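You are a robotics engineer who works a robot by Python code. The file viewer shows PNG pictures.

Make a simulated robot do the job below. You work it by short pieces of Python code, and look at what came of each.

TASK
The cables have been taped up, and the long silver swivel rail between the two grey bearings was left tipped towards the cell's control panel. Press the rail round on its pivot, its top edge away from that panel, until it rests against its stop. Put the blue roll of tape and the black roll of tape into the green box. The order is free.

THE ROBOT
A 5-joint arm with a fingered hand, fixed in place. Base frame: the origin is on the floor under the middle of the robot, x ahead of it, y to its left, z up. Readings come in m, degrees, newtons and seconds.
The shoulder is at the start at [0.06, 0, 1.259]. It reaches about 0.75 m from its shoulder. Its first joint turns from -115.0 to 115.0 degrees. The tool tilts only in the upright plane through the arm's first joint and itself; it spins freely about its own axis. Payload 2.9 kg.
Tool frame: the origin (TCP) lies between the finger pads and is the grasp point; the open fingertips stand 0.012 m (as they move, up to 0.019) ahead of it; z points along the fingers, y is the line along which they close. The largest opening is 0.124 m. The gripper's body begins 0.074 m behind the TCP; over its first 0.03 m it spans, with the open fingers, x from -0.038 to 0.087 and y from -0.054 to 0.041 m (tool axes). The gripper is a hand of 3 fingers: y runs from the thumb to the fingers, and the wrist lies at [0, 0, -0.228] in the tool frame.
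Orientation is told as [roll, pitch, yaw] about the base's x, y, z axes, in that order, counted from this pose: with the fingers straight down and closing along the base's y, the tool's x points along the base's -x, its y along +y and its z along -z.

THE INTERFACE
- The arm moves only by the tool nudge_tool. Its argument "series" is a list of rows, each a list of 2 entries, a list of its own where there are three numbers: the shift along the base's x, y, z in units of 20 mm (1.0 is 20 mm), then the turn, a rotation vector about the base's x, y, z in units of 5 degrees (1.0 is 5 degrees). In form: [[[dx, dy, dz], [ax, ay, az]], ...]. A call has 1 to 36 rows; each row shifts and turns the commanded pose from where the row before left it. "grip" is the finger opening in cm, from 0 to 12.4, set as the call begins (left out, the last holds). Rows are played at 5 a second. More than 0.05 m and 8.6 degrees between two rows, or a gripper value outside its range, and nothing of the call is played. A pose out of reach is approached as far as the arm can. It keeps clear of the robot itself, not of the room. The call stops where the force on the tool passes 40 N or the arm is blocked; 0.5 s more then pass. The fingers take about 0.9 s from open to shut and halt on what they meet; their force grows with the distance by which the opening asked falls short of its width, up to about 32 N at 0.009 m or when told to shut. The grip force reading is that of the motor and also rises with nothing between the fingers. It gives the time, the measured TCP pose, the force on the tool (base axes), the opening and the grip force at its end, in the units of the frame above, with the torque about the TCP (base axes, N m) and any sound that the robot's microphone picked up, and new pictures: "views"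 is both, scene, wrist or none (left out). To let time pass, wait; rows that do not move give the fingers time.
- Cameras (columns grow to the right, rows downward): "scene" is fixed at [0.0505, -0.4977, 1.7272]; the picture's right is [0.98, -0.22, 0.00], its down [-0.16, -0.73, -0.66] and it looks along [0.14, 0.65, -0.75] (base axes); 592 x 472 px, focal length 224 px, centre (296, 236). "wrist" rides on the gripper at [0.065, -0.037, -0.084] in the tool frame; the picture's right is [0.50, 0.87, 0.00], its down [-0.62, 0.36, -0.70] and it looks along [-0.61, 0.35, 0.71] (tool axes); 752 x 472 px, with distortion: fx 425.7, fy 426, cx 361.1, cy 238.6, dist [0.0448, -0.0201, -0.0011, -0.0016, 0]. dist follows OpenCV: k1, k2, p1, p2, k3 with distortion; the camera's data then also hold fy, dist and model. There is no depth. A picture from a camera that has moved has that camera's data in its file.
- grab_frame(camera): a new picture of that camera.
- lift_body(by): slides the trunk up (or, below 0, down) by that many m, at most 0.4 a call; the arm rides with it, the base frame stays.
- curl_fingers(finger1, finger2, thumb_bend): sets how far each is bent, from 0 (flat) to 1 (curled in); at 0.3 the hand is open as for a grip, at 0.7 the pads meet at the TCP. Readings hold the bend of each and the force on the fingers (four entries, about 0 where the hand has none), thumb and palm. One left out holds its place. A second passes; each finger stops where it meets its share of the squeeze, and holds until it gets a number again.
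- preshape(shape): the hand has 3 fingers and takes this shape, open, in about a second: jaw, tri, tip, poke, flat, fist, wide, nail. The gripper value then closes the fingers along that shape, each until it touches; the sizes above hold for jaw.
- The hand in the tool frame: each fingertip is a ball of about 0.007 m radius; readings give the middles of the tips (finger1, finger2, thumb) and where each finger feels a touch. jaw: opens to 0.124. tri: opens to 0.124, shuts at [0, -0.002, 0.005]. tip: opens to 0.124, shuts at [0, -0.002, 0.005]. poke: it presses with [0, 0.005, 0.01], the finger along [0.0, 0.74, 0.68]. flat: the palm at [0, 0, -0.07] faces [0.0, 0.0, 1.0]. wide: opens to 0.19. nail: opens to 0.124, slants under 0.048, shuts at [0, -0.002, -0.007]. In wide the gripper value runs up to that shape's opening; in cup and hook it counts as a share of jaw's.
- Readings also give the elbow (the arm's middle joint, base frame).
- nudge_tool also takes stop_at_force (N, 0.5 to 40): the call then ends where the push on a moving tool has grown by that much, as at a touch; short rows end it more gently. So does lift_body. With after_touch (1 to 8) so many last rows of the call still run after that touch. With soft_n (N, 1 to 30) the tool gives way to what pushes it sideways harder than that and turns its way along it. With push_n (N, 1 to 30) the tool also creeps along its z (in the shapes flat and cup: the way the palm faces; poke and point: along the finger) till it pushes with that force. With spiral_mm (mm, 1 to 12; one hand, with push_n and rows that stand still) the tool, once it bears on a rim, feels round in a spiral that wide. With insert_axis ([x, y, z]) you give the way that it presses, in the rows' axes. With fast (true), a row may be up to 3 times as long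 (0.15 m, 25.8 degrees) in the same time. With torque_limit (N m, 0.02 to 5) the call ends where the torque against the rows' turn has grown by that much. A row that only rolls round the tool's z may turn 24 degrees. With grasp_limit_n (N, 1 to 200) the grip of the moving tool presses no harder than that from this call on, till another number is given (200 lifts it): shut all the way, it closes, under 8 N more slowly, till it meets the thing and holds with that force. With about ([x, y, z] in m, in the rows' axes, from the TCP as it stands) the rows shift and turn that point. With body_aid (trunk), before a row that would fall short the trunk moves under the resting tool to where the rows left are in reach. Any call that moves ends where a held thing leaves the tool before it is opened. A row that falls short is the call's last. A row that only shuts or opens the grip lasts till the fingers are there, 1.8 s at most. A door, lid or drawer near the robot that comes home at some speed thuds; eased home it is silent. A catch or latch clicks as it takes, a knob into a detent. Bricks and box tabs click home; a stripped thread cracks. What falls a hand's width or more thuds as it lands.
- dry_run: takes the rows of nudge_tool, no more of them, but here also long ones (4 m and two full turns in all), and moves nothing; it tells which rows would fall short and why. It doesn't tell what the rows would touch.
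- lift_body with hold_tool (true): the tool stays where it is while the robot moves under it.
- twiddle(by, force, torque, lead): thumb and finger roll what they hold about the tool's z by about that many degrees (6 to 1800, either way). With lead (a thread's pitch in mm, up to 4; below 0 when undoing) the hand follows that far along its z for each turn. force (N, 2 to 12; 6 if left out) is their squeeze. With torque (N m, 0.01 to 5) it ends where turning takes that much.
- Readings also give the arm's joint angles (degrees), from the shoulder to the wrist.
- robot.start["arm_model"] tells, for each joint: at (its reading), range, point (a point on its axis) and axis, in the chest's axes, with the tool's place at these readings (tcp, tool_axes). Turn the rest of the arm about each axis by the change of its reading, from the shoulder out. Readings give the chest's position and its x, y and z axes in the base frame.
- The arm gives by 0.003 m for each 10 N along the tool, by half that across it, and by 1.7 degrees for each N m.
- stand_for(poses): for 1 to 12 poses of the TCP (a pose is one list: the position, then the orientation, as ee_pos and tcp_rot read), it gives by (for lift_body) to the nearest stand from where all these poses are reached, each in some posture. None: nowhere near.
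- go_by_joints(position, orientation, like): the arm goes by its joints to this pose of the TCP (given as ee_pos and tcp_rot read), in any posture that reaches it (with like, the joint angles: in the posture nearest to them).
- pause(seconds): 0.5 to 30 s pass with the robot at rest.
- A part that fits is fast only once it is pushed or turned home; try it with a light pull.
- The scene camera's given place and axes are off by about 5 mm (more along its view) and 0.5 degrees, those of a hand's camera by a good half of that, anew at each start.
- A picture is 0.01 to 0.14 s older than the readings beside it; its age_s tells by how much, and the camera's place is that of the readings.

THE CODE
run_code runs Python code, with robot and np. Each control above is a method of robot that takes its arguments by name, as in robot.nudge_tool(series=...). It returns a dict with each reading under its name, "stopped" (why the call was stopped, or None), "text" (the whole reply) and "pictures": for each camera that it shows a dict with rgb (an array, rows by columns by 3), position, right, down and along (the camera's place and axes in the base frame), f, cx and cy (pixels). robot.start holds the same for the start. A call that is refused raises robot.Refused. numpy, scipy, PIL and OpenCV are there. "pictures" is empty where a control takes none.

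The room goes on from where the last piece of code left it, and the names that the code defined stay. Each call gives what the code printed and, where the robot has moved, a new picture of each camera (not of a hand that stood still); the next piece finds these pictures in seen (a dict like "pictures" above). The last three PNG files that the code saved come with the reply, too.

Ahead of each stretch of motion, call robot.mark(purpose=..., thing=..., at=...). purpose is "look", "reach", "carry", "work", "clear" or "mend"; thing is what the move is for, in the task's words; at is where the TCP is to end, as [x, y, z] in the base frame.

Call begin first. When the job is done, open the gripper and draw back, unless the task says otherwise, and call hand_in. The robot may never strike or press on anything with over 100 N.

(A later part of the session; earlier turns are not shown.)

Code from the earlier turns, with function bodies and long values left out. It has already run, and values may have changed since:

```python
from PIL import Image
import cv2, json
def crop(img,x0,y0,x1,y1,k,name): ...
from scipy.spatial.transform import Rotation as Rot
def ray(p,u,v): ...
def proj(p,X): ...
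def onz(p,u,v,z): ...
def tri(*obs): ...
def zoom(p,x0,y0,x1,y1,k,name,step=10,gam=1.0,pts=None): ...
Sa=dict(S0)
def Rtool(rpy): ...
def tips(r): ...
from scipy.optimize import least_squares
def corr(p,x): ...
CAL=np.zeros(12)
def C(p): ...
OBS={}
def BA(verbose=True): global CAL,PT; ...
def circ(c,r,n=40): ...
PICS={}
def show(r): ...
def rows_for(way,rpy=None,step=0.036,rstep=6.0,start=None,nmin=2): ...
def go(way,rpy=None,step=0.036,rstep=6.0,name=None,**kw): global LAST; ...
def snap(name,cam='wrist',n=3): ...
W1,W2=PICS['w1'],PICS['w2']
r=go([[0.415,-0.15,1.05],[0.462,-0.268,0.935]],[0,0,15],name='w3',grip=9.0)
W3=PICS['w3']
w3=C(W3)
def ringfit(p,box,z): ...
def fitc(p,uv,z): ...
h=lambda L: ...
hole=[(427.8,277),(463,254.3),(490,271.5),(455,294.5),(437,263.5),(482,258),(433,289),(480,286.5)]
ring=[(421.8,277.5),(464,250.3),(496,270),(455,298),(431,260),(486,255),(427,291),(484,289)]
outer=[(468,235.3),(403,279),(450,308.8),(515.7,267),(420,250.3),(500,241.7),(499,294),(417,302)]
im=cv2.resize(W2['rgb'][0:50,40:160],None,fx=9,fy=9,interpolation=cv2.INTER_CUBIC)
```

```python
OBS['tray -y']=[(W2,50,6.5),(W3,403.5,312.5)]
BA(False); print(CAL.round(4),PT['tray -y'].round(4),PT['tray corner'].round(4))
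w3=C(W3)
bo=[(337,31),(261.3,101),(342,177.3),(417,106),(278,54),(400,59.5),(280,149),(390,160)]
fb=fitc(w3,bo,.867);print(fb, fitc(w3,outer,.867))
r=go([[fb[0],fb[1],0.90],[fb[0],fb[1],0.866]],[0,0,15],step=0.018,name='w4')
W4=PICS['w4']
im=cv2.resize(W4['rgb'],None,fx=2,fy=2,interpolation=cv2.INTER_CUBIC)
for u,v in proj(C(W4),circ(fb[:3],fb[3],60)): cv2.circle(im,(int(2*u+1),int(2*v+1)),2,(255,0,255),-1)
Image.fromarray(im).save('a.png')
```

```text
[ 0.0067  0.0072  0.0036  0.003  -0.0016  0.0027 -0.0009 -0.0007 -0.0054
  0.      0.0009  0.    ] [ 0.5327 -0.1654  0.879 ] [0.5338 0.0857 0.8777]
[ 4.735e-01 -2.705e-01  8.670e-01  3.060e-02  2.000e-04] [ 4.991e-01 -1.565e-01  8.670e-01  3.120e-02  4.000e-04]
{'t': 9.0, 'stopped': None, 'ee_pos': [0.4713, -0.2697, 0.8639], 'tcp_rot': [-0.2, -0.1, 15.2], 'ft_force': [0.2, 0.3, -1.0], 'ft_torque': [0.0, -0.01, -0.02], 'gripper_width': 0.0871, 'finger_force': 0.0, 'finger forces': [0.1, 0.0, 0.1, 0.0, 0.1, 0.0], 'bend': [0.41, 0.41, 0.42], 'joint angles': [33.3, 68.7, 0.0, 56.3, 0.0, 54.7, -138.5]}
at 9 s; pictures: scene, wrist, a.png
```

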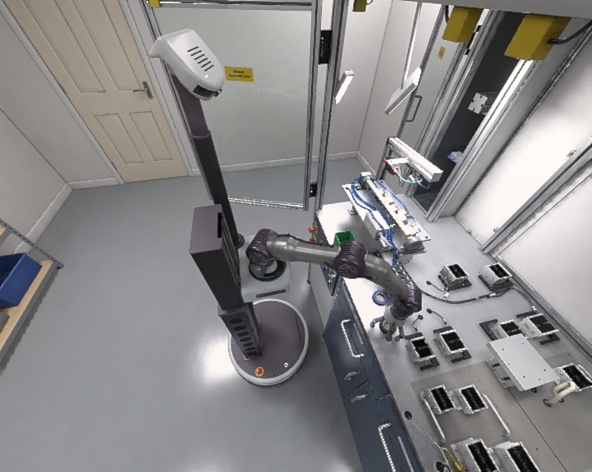

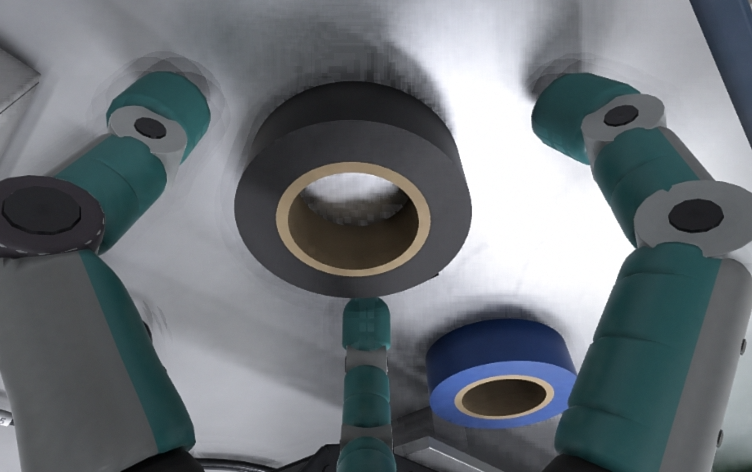

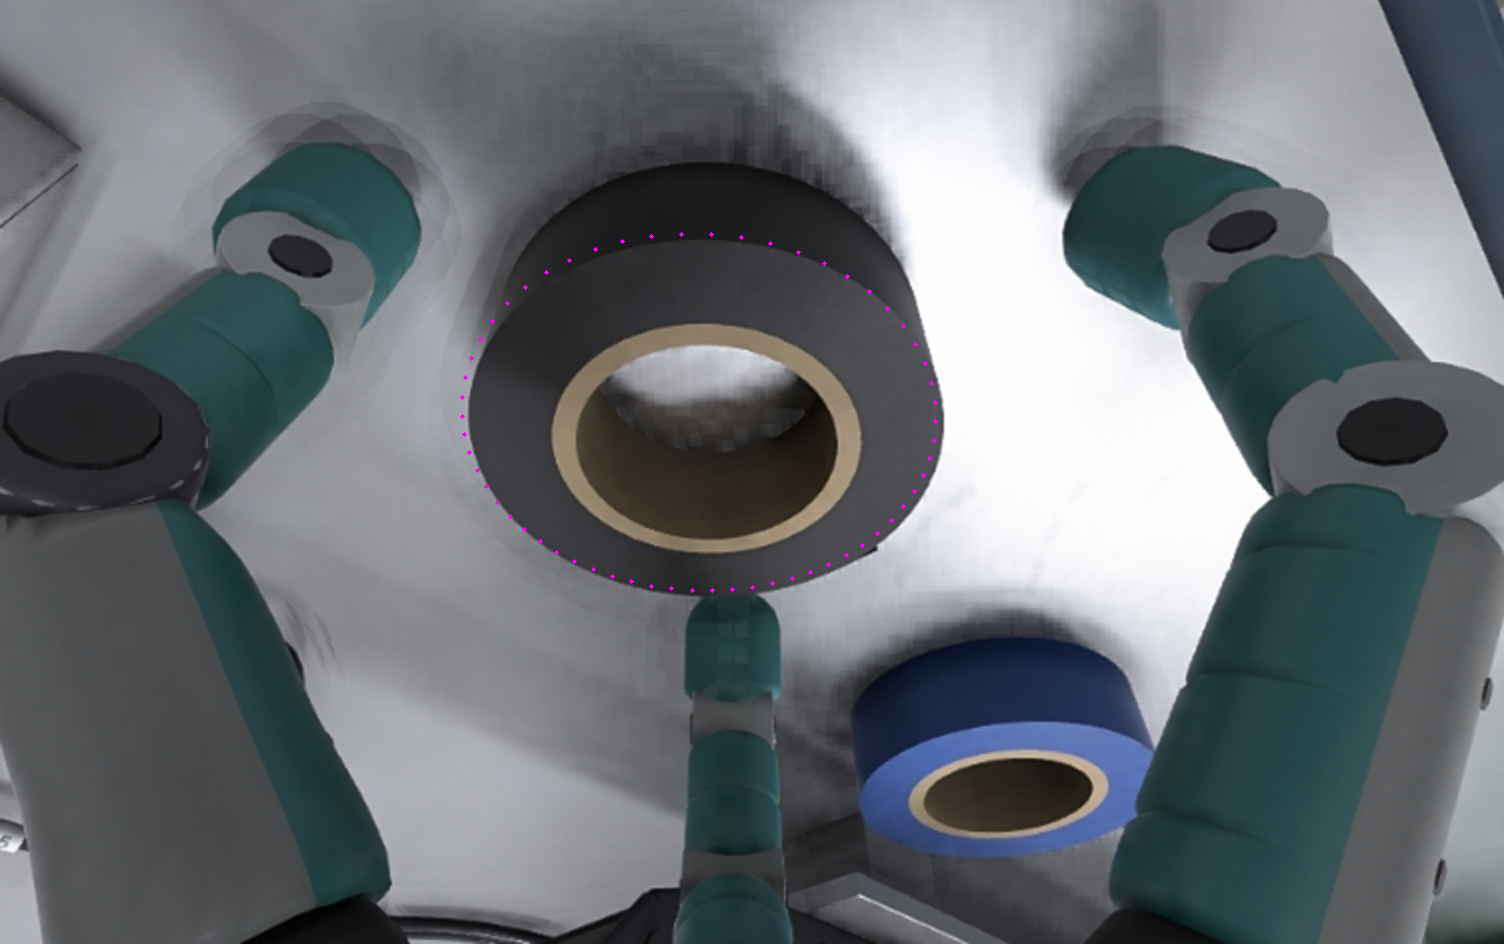

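```python
Z=[[0,0,0],[0,0,0]]
r=robot.nudge_tool(series=[[[0.1,0,0.14],[0,0,0]],Z,Z,Z],grip=0,grasp_limit_n=12); LAST=r; show(r); print(r['fingertips']); print(r['text'])
snap('w5')
```

```text
{'t': 10.3, 'stopped': None, 'ee_pos': [0.473, -0.2691, 0.8668], 'tcp_rot': [-0.2, -0.2, 15.2], 'ft_force': [-1.1, -0.1, 0.7], 'ft_torque': [0.02, -0.01, 0.01], 'gripper_width': 0.0697, 'finger_force': 0.0, 'finger forces': [0.0, 0.0, 0.0, 0.1, 0.0, 0.0], 'bend': [0.51, 0.51, 0.44], 'joint angles': [33.2, 68.8, 0.0, 55.4, 0.0, 55.5, -138.4]}
[[0.0303, 0.0183, 0.0049], [-0.0304, 0.0183, 0.0045], [0.0003, -0.0491, 0.0044]]
t: 10.3
ee_pos: [0.473, -0.2691, 0.8668]
tcp_rot: [-0.2, -0.2, 15.2]
ft_force: [-1.1, -0.1, 0.7]
mean force: [-0.24, -0.01, -0.09]
ft_torque: [0.02, -0.01, 0.01]
gripper_width: 0.0697
finger_force: 0.0
shape: jaw
bend: [0.51, 0.51, 0.44]
finger forces: [0.0, 0.0, 0.0, 0.1, 0.0, 0.0]
fingertips: [[0.0303, 0.0183, 0.0049], [-0.0304, 0.0183, 0.0045], [0.0003, -0.0491, 0.0044]]
joint angles: [33.2, 68.8, 0.0, 55.4, 0.0, 55.5, -138.4]
elbow: [0.2979, -0.157, 1.1944]
joints allow a turn about the tool's z of: [310.0, -30.0]
trunk travel left (down, up): [-0.66, 0.33]
chest position: [0.0011, 0.0001, 1.1201]
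chest axes: [[1.0, 0.0, -0.001], [0.0, 1.0, 0.0001], [0.001, -0.0001, 1.0]]
at 11 s; pictures: scene, wrist
```

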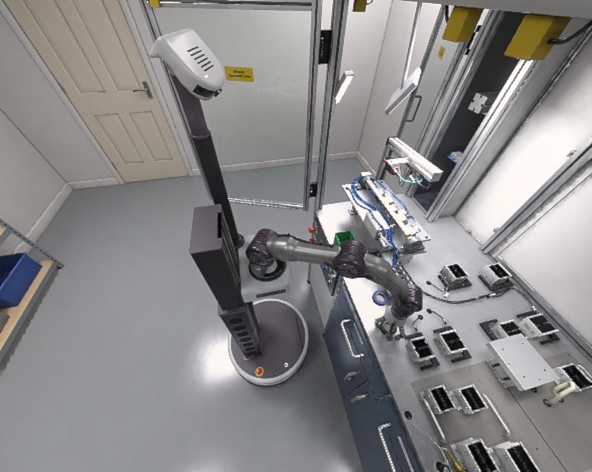

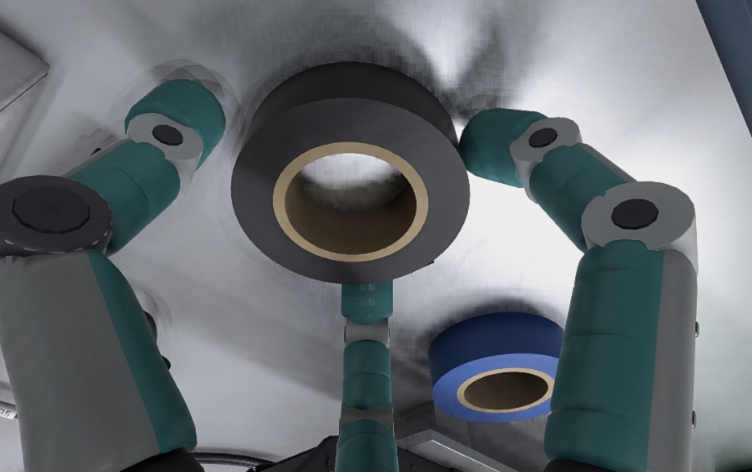

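```python
r=robot.nudge_tool(series=[Z,Z,Z]); LAST=r; print(r['text'])
```

```text
t: 11.5
ee_pos: [0.473, -0.2692, 0.8667]
tcp_rot: [-0.2, -0.2, 15.2]
ft_force: [-0.3, -0.6, 0.8]
mean force: [0.14, 0.17, 0.24]
ft_torque: [-0.01, 0.0, 0.01]
gripper_width: 0.0599
finger_force: 12.3
shape: jaw
bend: [0.55, 0.56, 0.47]
finger forces: [9.1, 9.2, 0.0, 0.1, 9.0, 0.0]
fingertips: [[0.0255, 0.0148, 0.0035], [-0.0261, 0.015, 0.0038], [0.0005, -0.0429, 0.0055]]
touch: [[0.0225, 0.0134, 0.0039], [-0.0216, 0.0122, 0.0043], [0.0002, -0.0378, 0.0046]]
joint angles: [33.2, 68.8, 0.0, 55.4, 0.0, 55.5, -138.4]
elbow: [0.2979, -0.157, 1.1944]
joints allow a turn about the tool's z of: [310.0, -30.0]
trunk travel left (down, up): [-0.66, 0.33]
chest position: [0.0011, 0.0, 1.1201]
chest axes: [[1.0, 0.0, -0.001], [0.0, 1.0, 0.0001], [0.001, -0.0001, 1.0]]
at 12 s; pictures: scene, wrist
```

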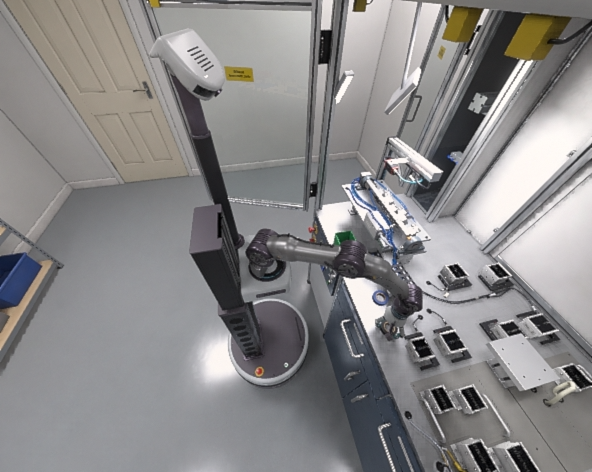

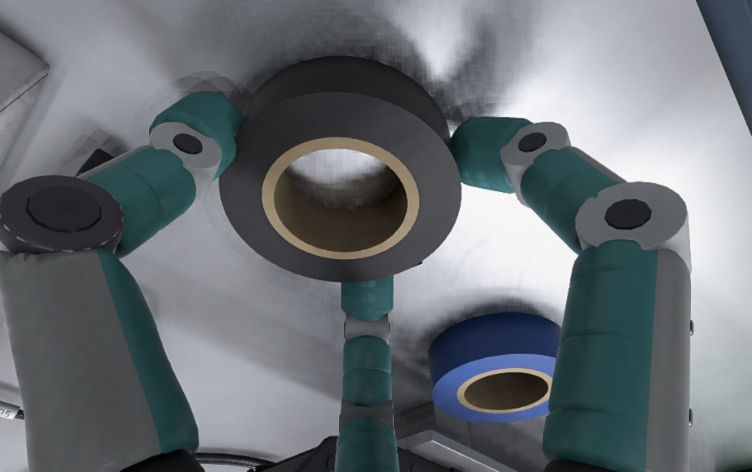

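```python
def centre_tool(r):
    Q=np.array(r['touch'])[:,:2]; A=np.c_[2*Q,np.ones(len(Q))]
    k=np.linalg.lstsq(A,(Q**2).sum(1),rcond=None)[0]; return k[:2],np.sqrt(k[2]+k[0]**2+k[1]**2)
ct,rr=centre_tool(r);print(ct,rr)
BOX=np.array([0.4395,0.1264,0.941])
off=Rtool([0,0,15])@np.r_[ct,0]
tgt=BOX-off
robot.mark(purpose='carry',thing='black roll of tape',at=[tgt[0],tgt[1],0.955])
r=go([[0.470,-0.262,0.91],[0.437,-0.13,0.975],[0.430,0.04,0.995],[tgt[0],tgt[1]-0.002,0.985]],[0,0,15],name='w6')
print(r['fingertips'],r.get('touch'))
W6=PICS['w6']
Image.fromarray(cv2.resize(W6['rgb'],None,fx=2,fy=2,interpolation=cv2.INTER_CUBIC)).save('a.png')
```

```text
[ 0.0010077  -0.00769544] 0.03011539007497536
{'t': 16.5, 'stopped': None, 'ee_pos': [0.4382, 0.1328, 0.9857], 'tcp_rot': [-0.1, -0.2, 15.2], 'ft_force': [0.4, 0.1, 0.1], 'ft_torque': [0.01, 0.03, 0.01], 'gripper_width': 0.0595, 'finger_force': 12.1, 'finger forces': [8.8, 9.1, 0.0, 0.0, 9.1, 0.0], 'bend': [0.55, 0.55, 0.47], 'joint angles': [-19.1, 37.0, 0.0, 93.0, 0.0, 49.6, -86.1]}
['touch: [[0.0219, 0.0131, 0.0043], [-0.022, 0.0133, 0.0035], [0.0004, -0.0384, 0.0055]]']
[[0.0255, 0.0148, 0.0035], [-0.0261, 0.015, 0.0038], [0.0005, -0.0429, 0.0055]] [[0.0219, 0.0131, 0.0043], [-0.022, 0.0133, 0.0035], [0.0004, -0.0384, 0.0055]]
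at 17 s; pictures: scene, wrist, a.png
```

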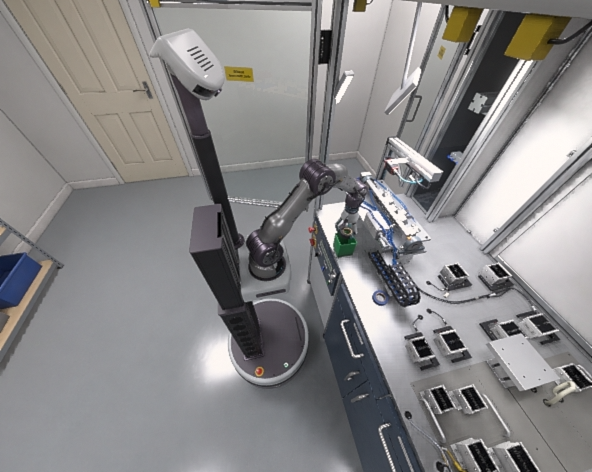

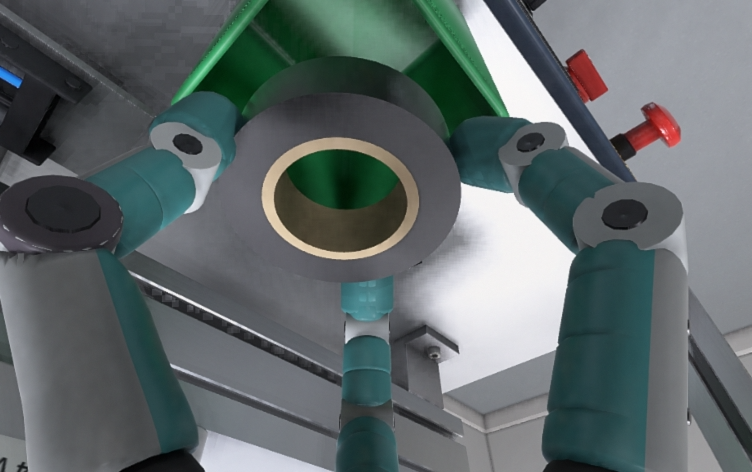

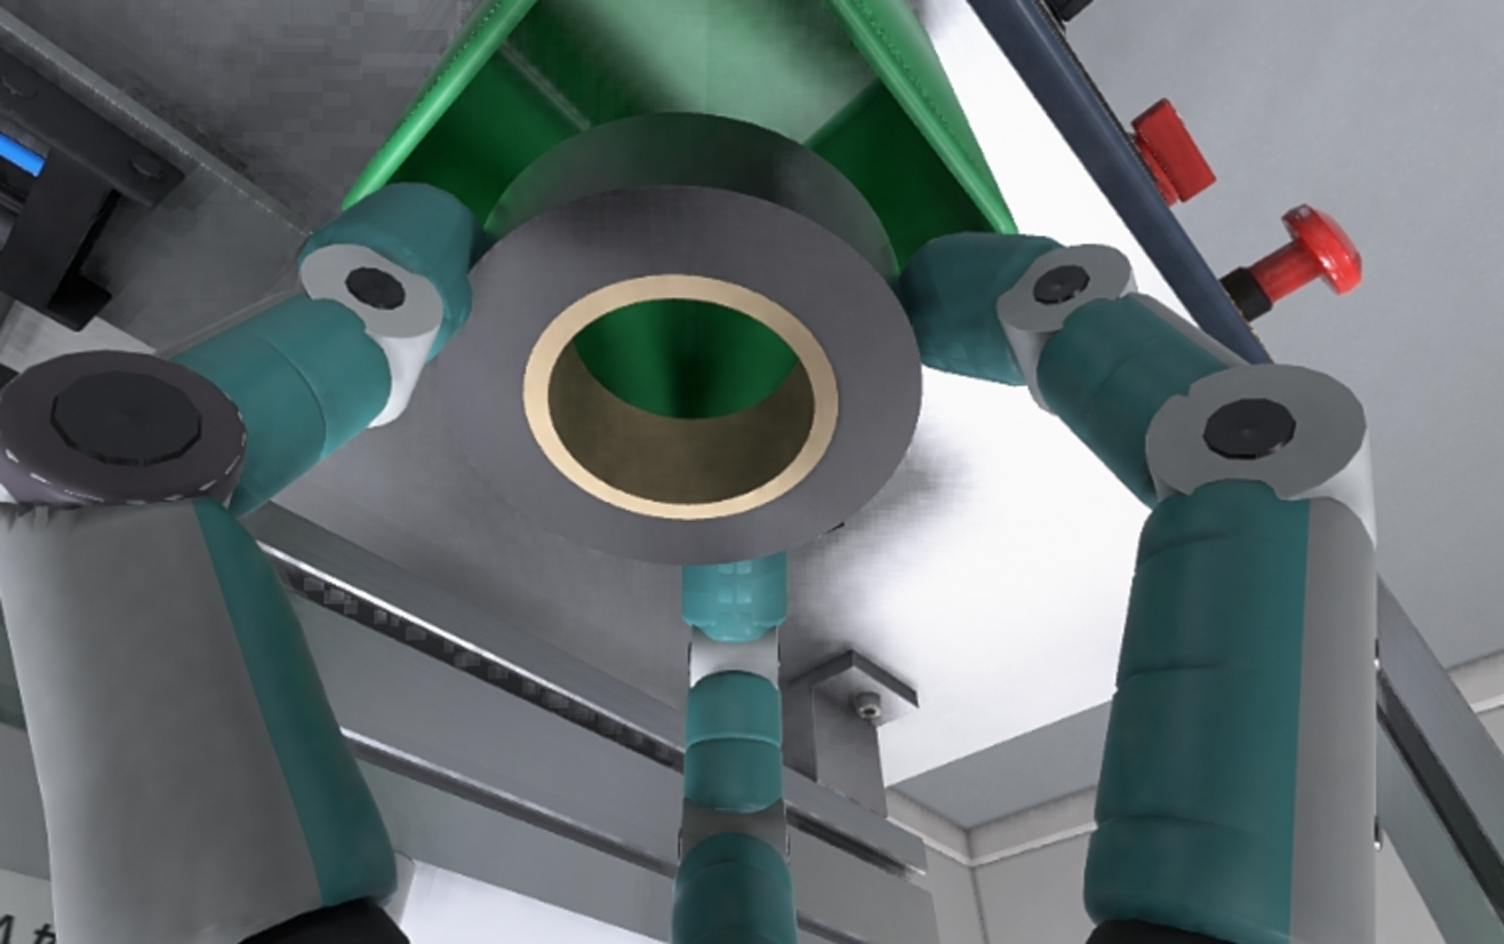

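```python
w6=C(W6)
for z in (.939,.941,.943):
    print(z,'-y wall inner',[onz(w6,u,v,z)[:2].round(4).tolist() for u,v in h([(537,2),(470,82),(400,178)])],'-x wall inner',[onz(w6,u,v,z)[:2].round(4).tolist() for u,v in h([(827,2),(915,115),(1000,228)])])
print(ringfit(w6,(255,130,425,265),0.9857+0.0012))
w2=C(W2)
for u,v in [(440,119),(400,160),(470,114),(510,144)]: print(onz(w2,u,v,.941).round(4))
im=cv2.resize(W6['rgb'],None,fx=2,fy=2,interpolation=cv2.INTER_CUBIC)
cn=[PT[n] for n in ('box +x+y','box +x-y','box -x-y','box -x+y')]
for i in range(4):
    for t in np.linspace(0,1,20):
        X=cn[i]*(1-t)+cn[(i+1)%4]*t;X[2]=.941;u,v=proj(w6,X)[0]; cv2.circle(im,(int(2*u+1),int(2*v+1)),2,(255,0,255),-1)
Image.fromarray(im[:500,250:1150]).save('a.png')
```

```text
0.939 -y wall inner [[0.4288, 0.0882], [0.4445, 0.0877], [0.4651, 0.0881]] -x wall inner [[0.4002, 0.1163], [0.4005, 0.1374], [0.4014, 0.1626]]
0.941 -y wall inner [[0.4281, 0.0881], [0.4436, 0.0876], [0.4638, 0.088]] -x wall inner [[0.3999, 0.1157], [0.4002, 0.1365], [0.4011, 0.1613]]
0.943 -y wall inner [[0.4274, 0.088], [0.4426, 0.0875], [0.4626, 0.0879]] -x wall inner [[0.3997, 0.1152], [0.4, 0.1357], [0.4008, 0.1601]]
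[array([4.375e-01, 1.263e-01, 9.869e-01, 1.960e-02, 1.000e-04]), array([4.373e-01, 1.264e-01, 9.869e-01, 1.710e-02, 1.000e-04])]
[0.4144 0.0886 0.941 ]
[0.457  0.0871 0.941 ]
[0.3997 0.1029 0.941 ]
[0.3999 0.1441 0.941 ]
at 17 s; pictures: a.png
```

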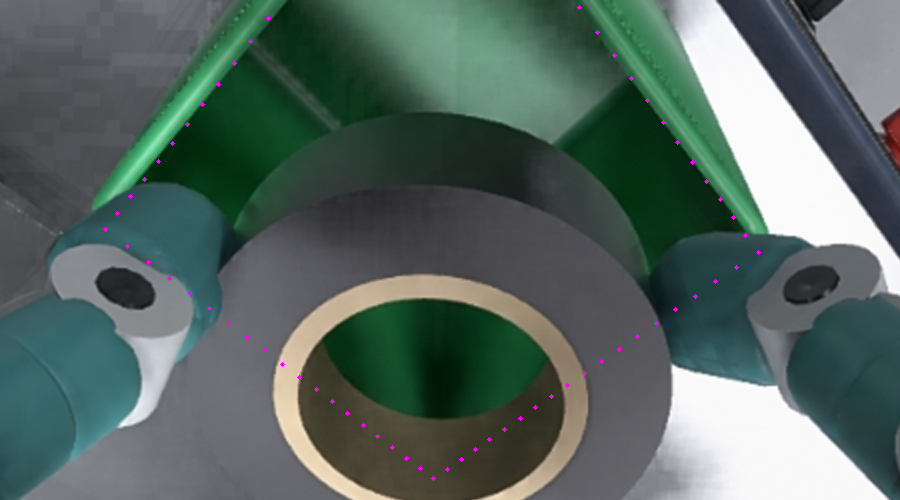

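```python
p=np.array(LAST['ee_pos'])
r=go([[p[0]+0.0015,p[1]+0.001,0.9545]],None,step=0.012,stop_at_force=4,name='w7')
Image.fromarray(PICS['w7']['rgb']).save('a.png')
if r['stopped'] is None and abs(r['ee_pos'][2]-0.9545)<0.003:
    robot.mark(purpose='clear',thing='black roll of tape',at=r['ee_pos'])
    r=robot.nudge_tool(series=[Z],grip=8.6); LAST=r; print(r['text'])
```

```text
{'t': 18.3, 'stopped': None, 'ee_pos': [0.4387, 0.1337, 0.9548], 'tcp_rot': [-0.1, -0.2, 15.2], 'ft_force': [0.4, 1.5, 0.4], 'ft_torque': [-0.04, 0.05, -0.01], 'gripper_width': 0.0593, 'finger_force': 11.6, 'finger forces': [8.8, 9.1, 0.0, 0.1, 8.9, 0.0], 'bend': [0.55, 0.55, 0.47], 'joint angles': [-19.2, 40.8, 0.0, 94.4, 0.0, 44.5, -86.0]}
['touch: [[0.0223, 0.0128, 0.0036], [-0.0215, 0.0129, 0.0038], [0.0001, -0.0385, 0.0055]]']
t: 19.8
ee_pos: [0.4395, 0.1339, 0.9537]
tcp_rot: [-0.1, -0.2, 15.2]
ft_force: [0.1, 0.1, 0.5]
mean force: [0.1, 0.03, 0.85]
ft_torque: [-0.01, -0.05, -0.02]
gripper_width: 0.0923
finger_force: 0.0
shape: jaw
bend: [0.4, 0.42, 0.4]
finger forces: [0.1, 0.0, 0.1, 0.0, 0.1, 0.1]
fingertips: [[0.0455, 0.0254, 0.004], [-0.0443, 0.0249, 0.0049], [-0.0001, -0.0495, 0.0057]]
joint angles: [-19.1, 40.9, 0.0, 94.2, 0.0, 44.5, -86.0]
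elbow: [0.2637, 0.07, 1.3184]
joints allow a turn about the tool's z of: [250.0, -80.0]
trunk travel left (down, up): [-0.66, 0.33]
chest position: [0.0008, 0.0013, 1.1213]
chest axes: [[1.0, 0.0, -0.0007], [0.0, 1.0, -0.0016], [0.0007, 0.0016, 1.0]]
at 20 s; pictures: scene, wrist, a.png
```

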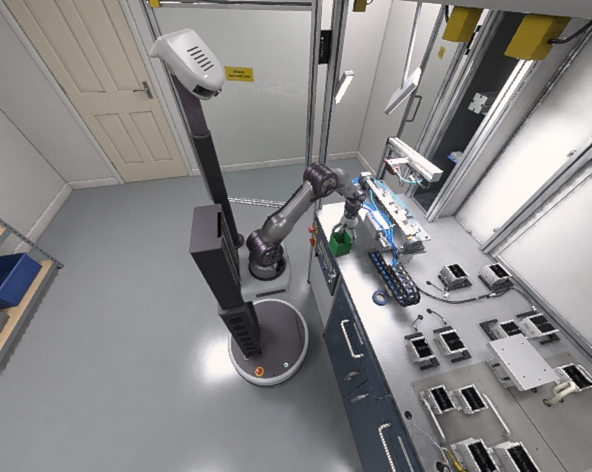

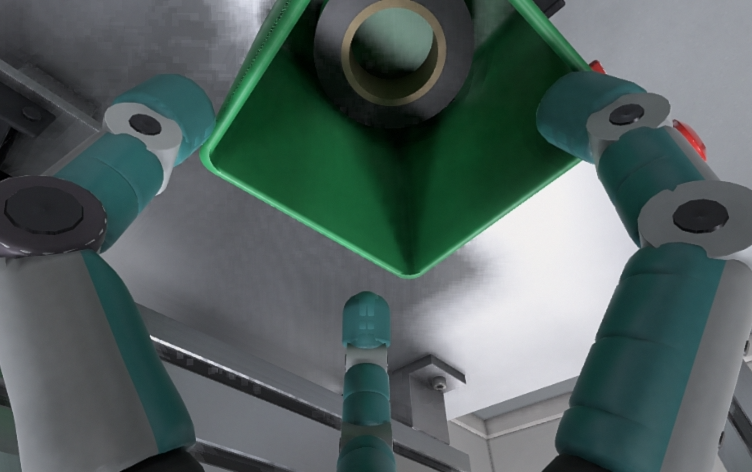

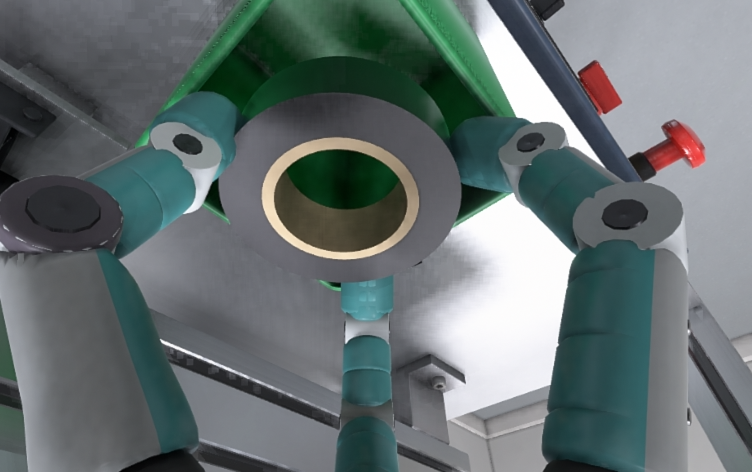

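```python
W8=snap('w8');S8=snap('s8','scene',5)
w8=C(W8)
zoom(W8,180,0,630,300,3,'a.png',step=20)
zoom(S8,315,205,375,270,14,'b.png')
for z in (.939,.941,.943,.945):
    print(z,[onz(w8,u,v,z)[:2].round(4).tolist() for u,v in [(205,157),(410,276),(565,169),(590,70),(520,2),(300,2)]])
print(tips(LAST))
# bench front edge
print([onz(C(W2),u,v,.849).round(4) for u,v in [(403,0),(497,78),(600,160)]])
print([onz(C(W1),u,v,.849).round(4) for u,v in [(350,0),(530,110)]])
```

```text
0.939 [[0.4651, 0.0975], [0.4573, 0.1758], [0.3964, 0.1704], [0.3795, 0.1479], [0.3836, 0.1236], [0.4165, 0.0911]]
0.941 [[0.4636, 0.0971], [0.4559, 0.1738], [0.3962, 0.1685], [0.3796, 0.1465], [0.3837, 0.1227], [0.4159, 0.0909]]
0.943 [[0.462, 0.0968], [0.4545, 0.1719], [0.396, 0.1667], [0.3798, 0.1452], [0.3838, 0.1218], [0.4153, 0.0907]]
0.945 [[0.4604, 0.0964], [0.453, 0.17], [0.3958, 0.1649], [0.3799, 0.1438], [0.3838, 0.121], [0.4147, 0.0905]]
[[0.38894788 0.14647881 0.94949687]
 [0.47574036 0.16954006 0.94891121]
 [0.45259636 0.08615351 0.94808679]]
[array([0.3882, 0.0415, 0.849 ]), array([0.3884, 0.1467, 0.849 ]), array([0.3872, 0.2952, 0.849 ])]
[array([0.3881, 0.1826, 0.849 ]), array([0.3837, 0.4011, 0.849 ])]
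at 20 s; pictures: a.png, b.png
```

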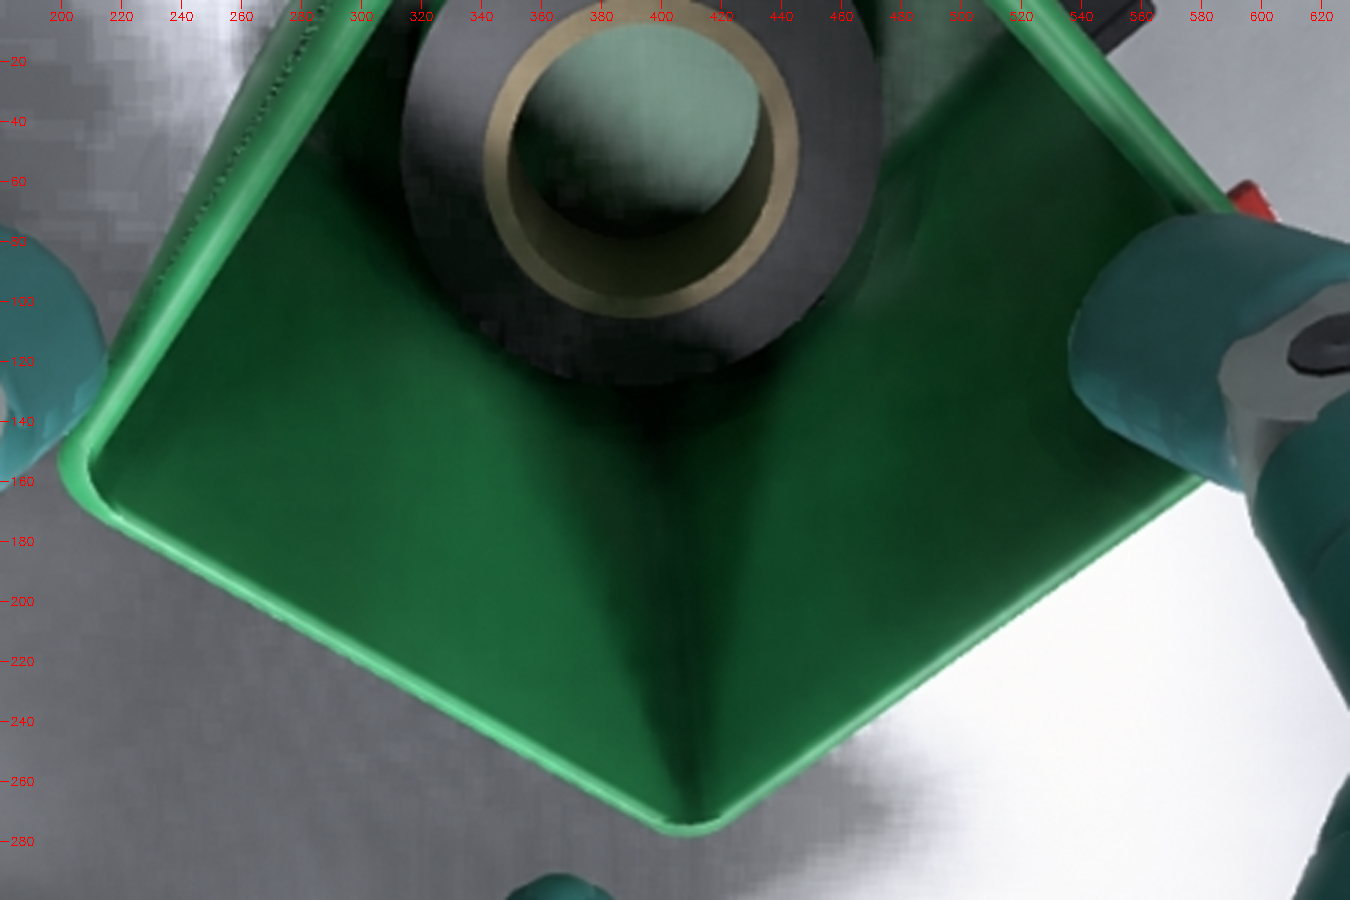

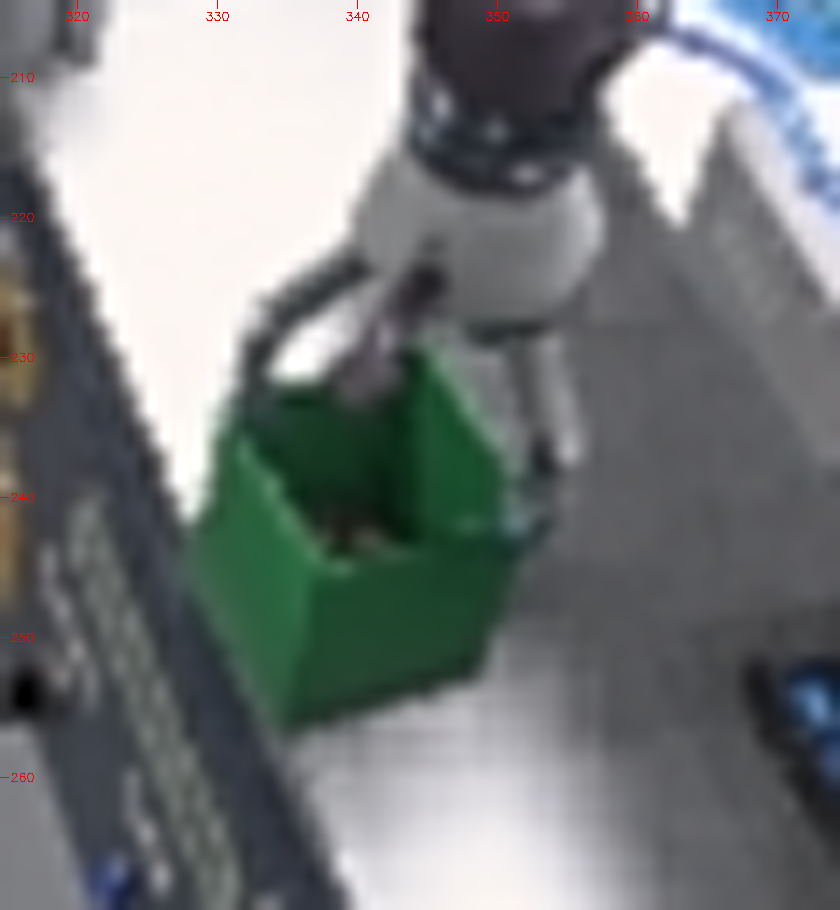

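```python
s8=C(S8)
print(tri((s8,344.5,229.7),(w8,410,276)), tri((s8,351.3,241.2),(w8,205,157)))
print('top',[onz(s8,u,v,.941).round(4) for u,v in [(337.7,245.2),(344.5,229.7),(331,233.7)]])
print('bottom',[onz(s8,u,v,.849).round(4) for u,v in [(335,256.7),(348.7,253),(328,244.5)]])
for z in (.870,.873): print(ringfit(w8,(330,0,455,112),z), fitc(w8,[(341,52),(445.5,50),(391,105),(352,85),(432,85),(365,8),(425,8)],z))
W7=PICS['w7'];w7=C(W7)
zoom(W7,130,0,540,310,3,'a.png',step=20)
print(tri((C(W2),452.5,221),(C(W1),278.5,122.7),(w7,331,288)))
```

```text
(array([0.4447, 0.1601, 0.9567]), [0.0011, 0.0011]) (array([0.4546, 0.0947, 0.9489]), [0.0023, 0.0023])
top [array([0.3867, 0.0903, 0.941 ]), array([0.4524, 0.1747, 0.941 ]), array([0.3801, 0.1644, 0.941 ])]
bottom [array([0.3878, 0.0934, 0.849 ]), array([0.4613, 0.0997, 0.849 ]), array([0.3791, 0.1743, 0.849 ])]
[array([0.4252, 0.133 , 0.87  , 0.0161, 0.001 ]), array([0.4187, 0.153 , 0.87  , 0.0021, 0.0009])] [4.260e-01 1.361e-01 8.700e-01 2.010e-02 1.000e-04]
[array([0.4245, 0.132 , 0.873 , 0.0158, 0.001 ]), array([0.4181, 0.1517, 0.873 , 0.0021, 0.0009])] [4.253e-01 1.351e-01 8.730e-01 1.970e-02 1.000e-04]
(array([0.4816, 0.1642, 0.9384]), [0.0011, 0.0012, 0.0022])
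at 20 s; pictures: a.png
```

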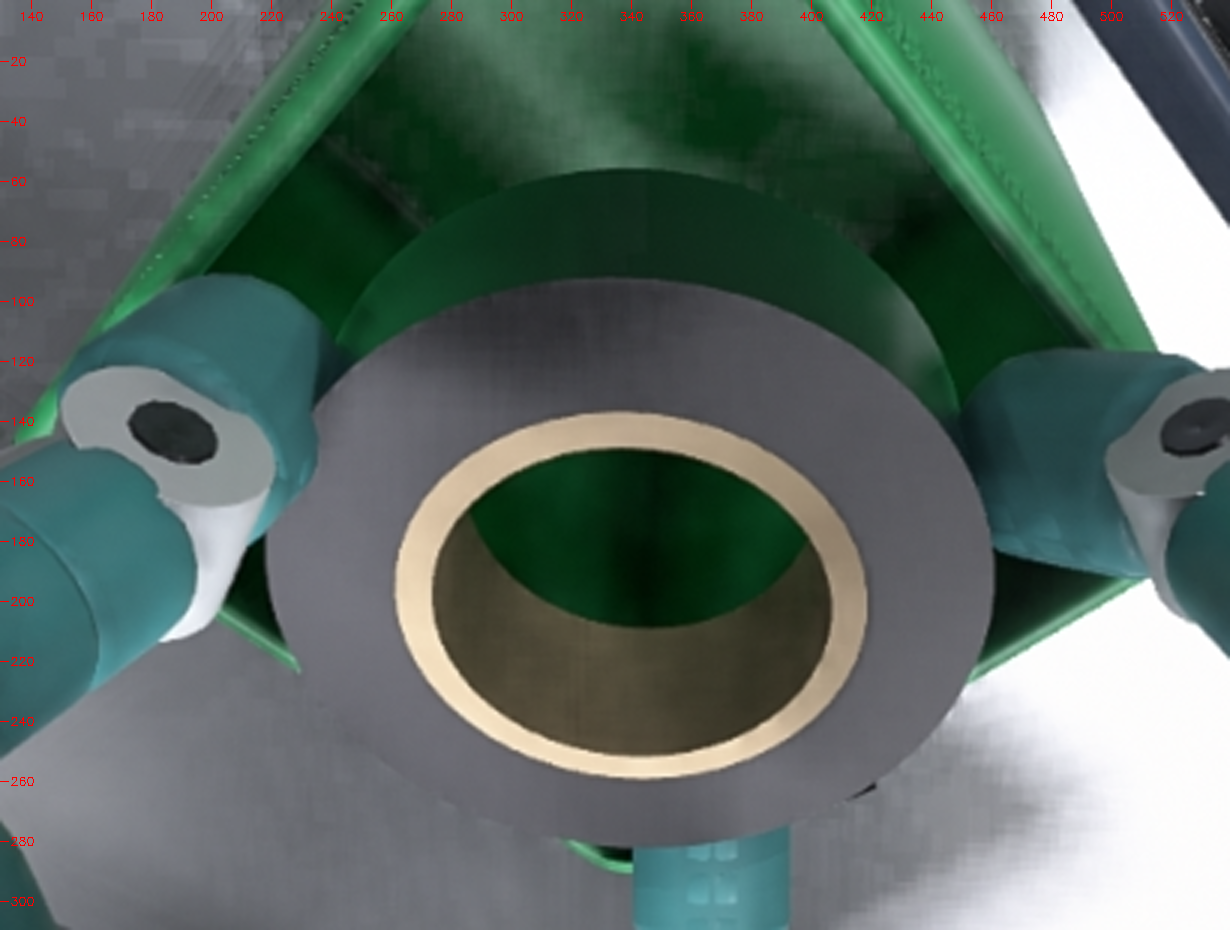

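```python
def rimres(x,dims,obs):
    R=Rot.from_rotvec(x[3:6]).as_matrix(); a,b=dims; res=[]
    for p,side,uv in obs:
        ax,sg={'+x':(0,1),'-x':(0,-1),'+y':(1,1),'-y':(1,-1)}[side]
        P0=x[:3]+R[:,ax]*sg*(a,b)[ax]; d=R[:,1-ax]
        for u,v in uv:
            o,r_=ray(p,u,v); n=np.cross(r_,d); n/=np.linalg.norm(n); res.append((P0-o)@n/np.linalg.norm(P0-o)*p['f'])
    return np.array(res)
w1,w2=C(W1),C(W2)
ob0=[(w2,'-y',[(440,117.3),(420,138.5),(395,165)]),(w2,'-x',[(470,112.5),(495,132.7),(520,153)]),(w2,'+y',[(515,173.5),(490,193.5),(465,214)]),(w2,'+x',[(395,186),(420,202.5),(440,215.5)]),
 (w1,'+x',[(200,83),(235,101.5),(270,119.5)]),(w1,'+y',[(285,114),(300,86),(315,57.5)]),(w1,'-x',[(260,4.5),(285,21),(310,37)]),(w1,'-y',[(210,4),(200,35),(191,63)]),
 (w7,'-y',[(262,3),(230,43),(200,80)]),(w7,'-x',[(410,3),(450,54),(490,106)]),(w7,'+x',[(207,206),(226,220)]),(w7,'+y',[(460,222.5),(500,198)])]
o=least_squares(lambda x:rimres(x[:6],x[6:],ob0),[.44,.126,.941,0,0,0,.04,.04],x_scale=.01);print(o.x.round(4),np.degrees(o.x[3:6]).round(1),np.abs(o.fun).mean());dims=o.x[6:]
ob8=[(w8,'-y',[(302,2),(258,68),(214,139)]),(w8,'+x',[(222,173.5),(300,218.5),(390,270)]),(w8,'+y',[(425,271),(500,218),(575,164.5)]),(w8,'-x',[(520,2),(550,35),(582,68)])]
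o=least_squares(lambda x:rimres(x,dims,ob8),[.42,.13,.941,0,0,.1],x_scale=.01);print(o.x.round(4),np.degrees(o.x[3:6]).round(1),np.abs(o.fun).mean())
R=Rot.from_rotvec(o.x[3:]).as_matrix()
cs=np.array([o.x[:3]+R@[i*dims[0],j*dims[1],k] for k in (0,-.092) for i in (-1,1) for j in (-1,1)]);print(cs.round(4))
print((tips(LAST)-o.x[:3])@R)
zoom(S8,315,205,375,270,14,'b.png',pts=proj(s8,cs))
```

```text
[ 0.4394  0.1264  0.941  -0.0045  0.0056 -0.0249  0.0401  0.0403] [-0.3  0.3 -1.4] 0.7132048630167824
[ 0.4228  0.1325  0.9397  0.0141 -0.001   0.1136] [ 0.8 -0.1  6.5] 0.4391622730491667
[[0.3875 0.088  0.9391]
 [0.3784 0.168  0.9402]
 [0.4672 0.097  0.9392]
 [0.4581 0.1771 0.9404]
 [0.3875 0.0893 0.8471]
 [0.3784 0.1693 0.8482]
 [0.4672 0.0983 0.8472]
 [0.4581 0.1784 0.8484]]
[[-0.03201608  0.01785178  0.00956994]
 [ 0.05682983  0.03091503  0.00864504]
 [ 0.02438195 -0.04931369  0.00900156]]
at 20 s; pictures: b.png
```

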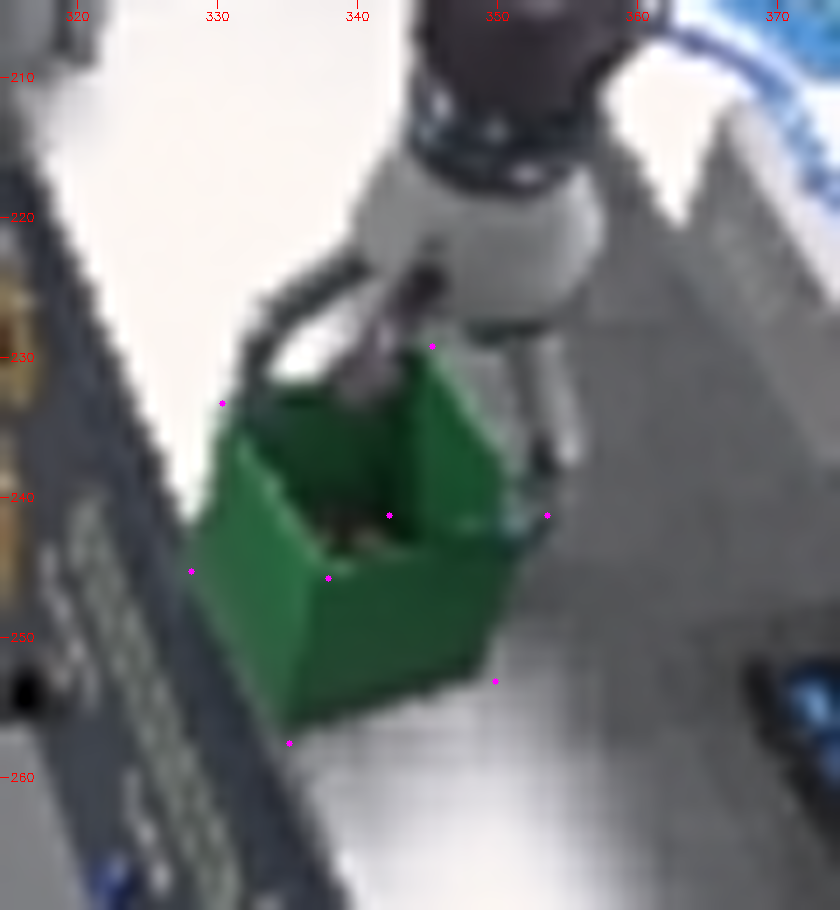

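```python
BOX2=o.x.copy()
zoom(W3,190,280,570,472,4,'a.png',step=20,gam=0.6)
zoom(W2,0,0,360,260,4,'b.png',step=20,gam=0.6)
zoom(Sa,360,240,430,315,14,'c.png',gam=0.7)
```

```text
at 20 s; pictures: a.png, b.png, c.png
```

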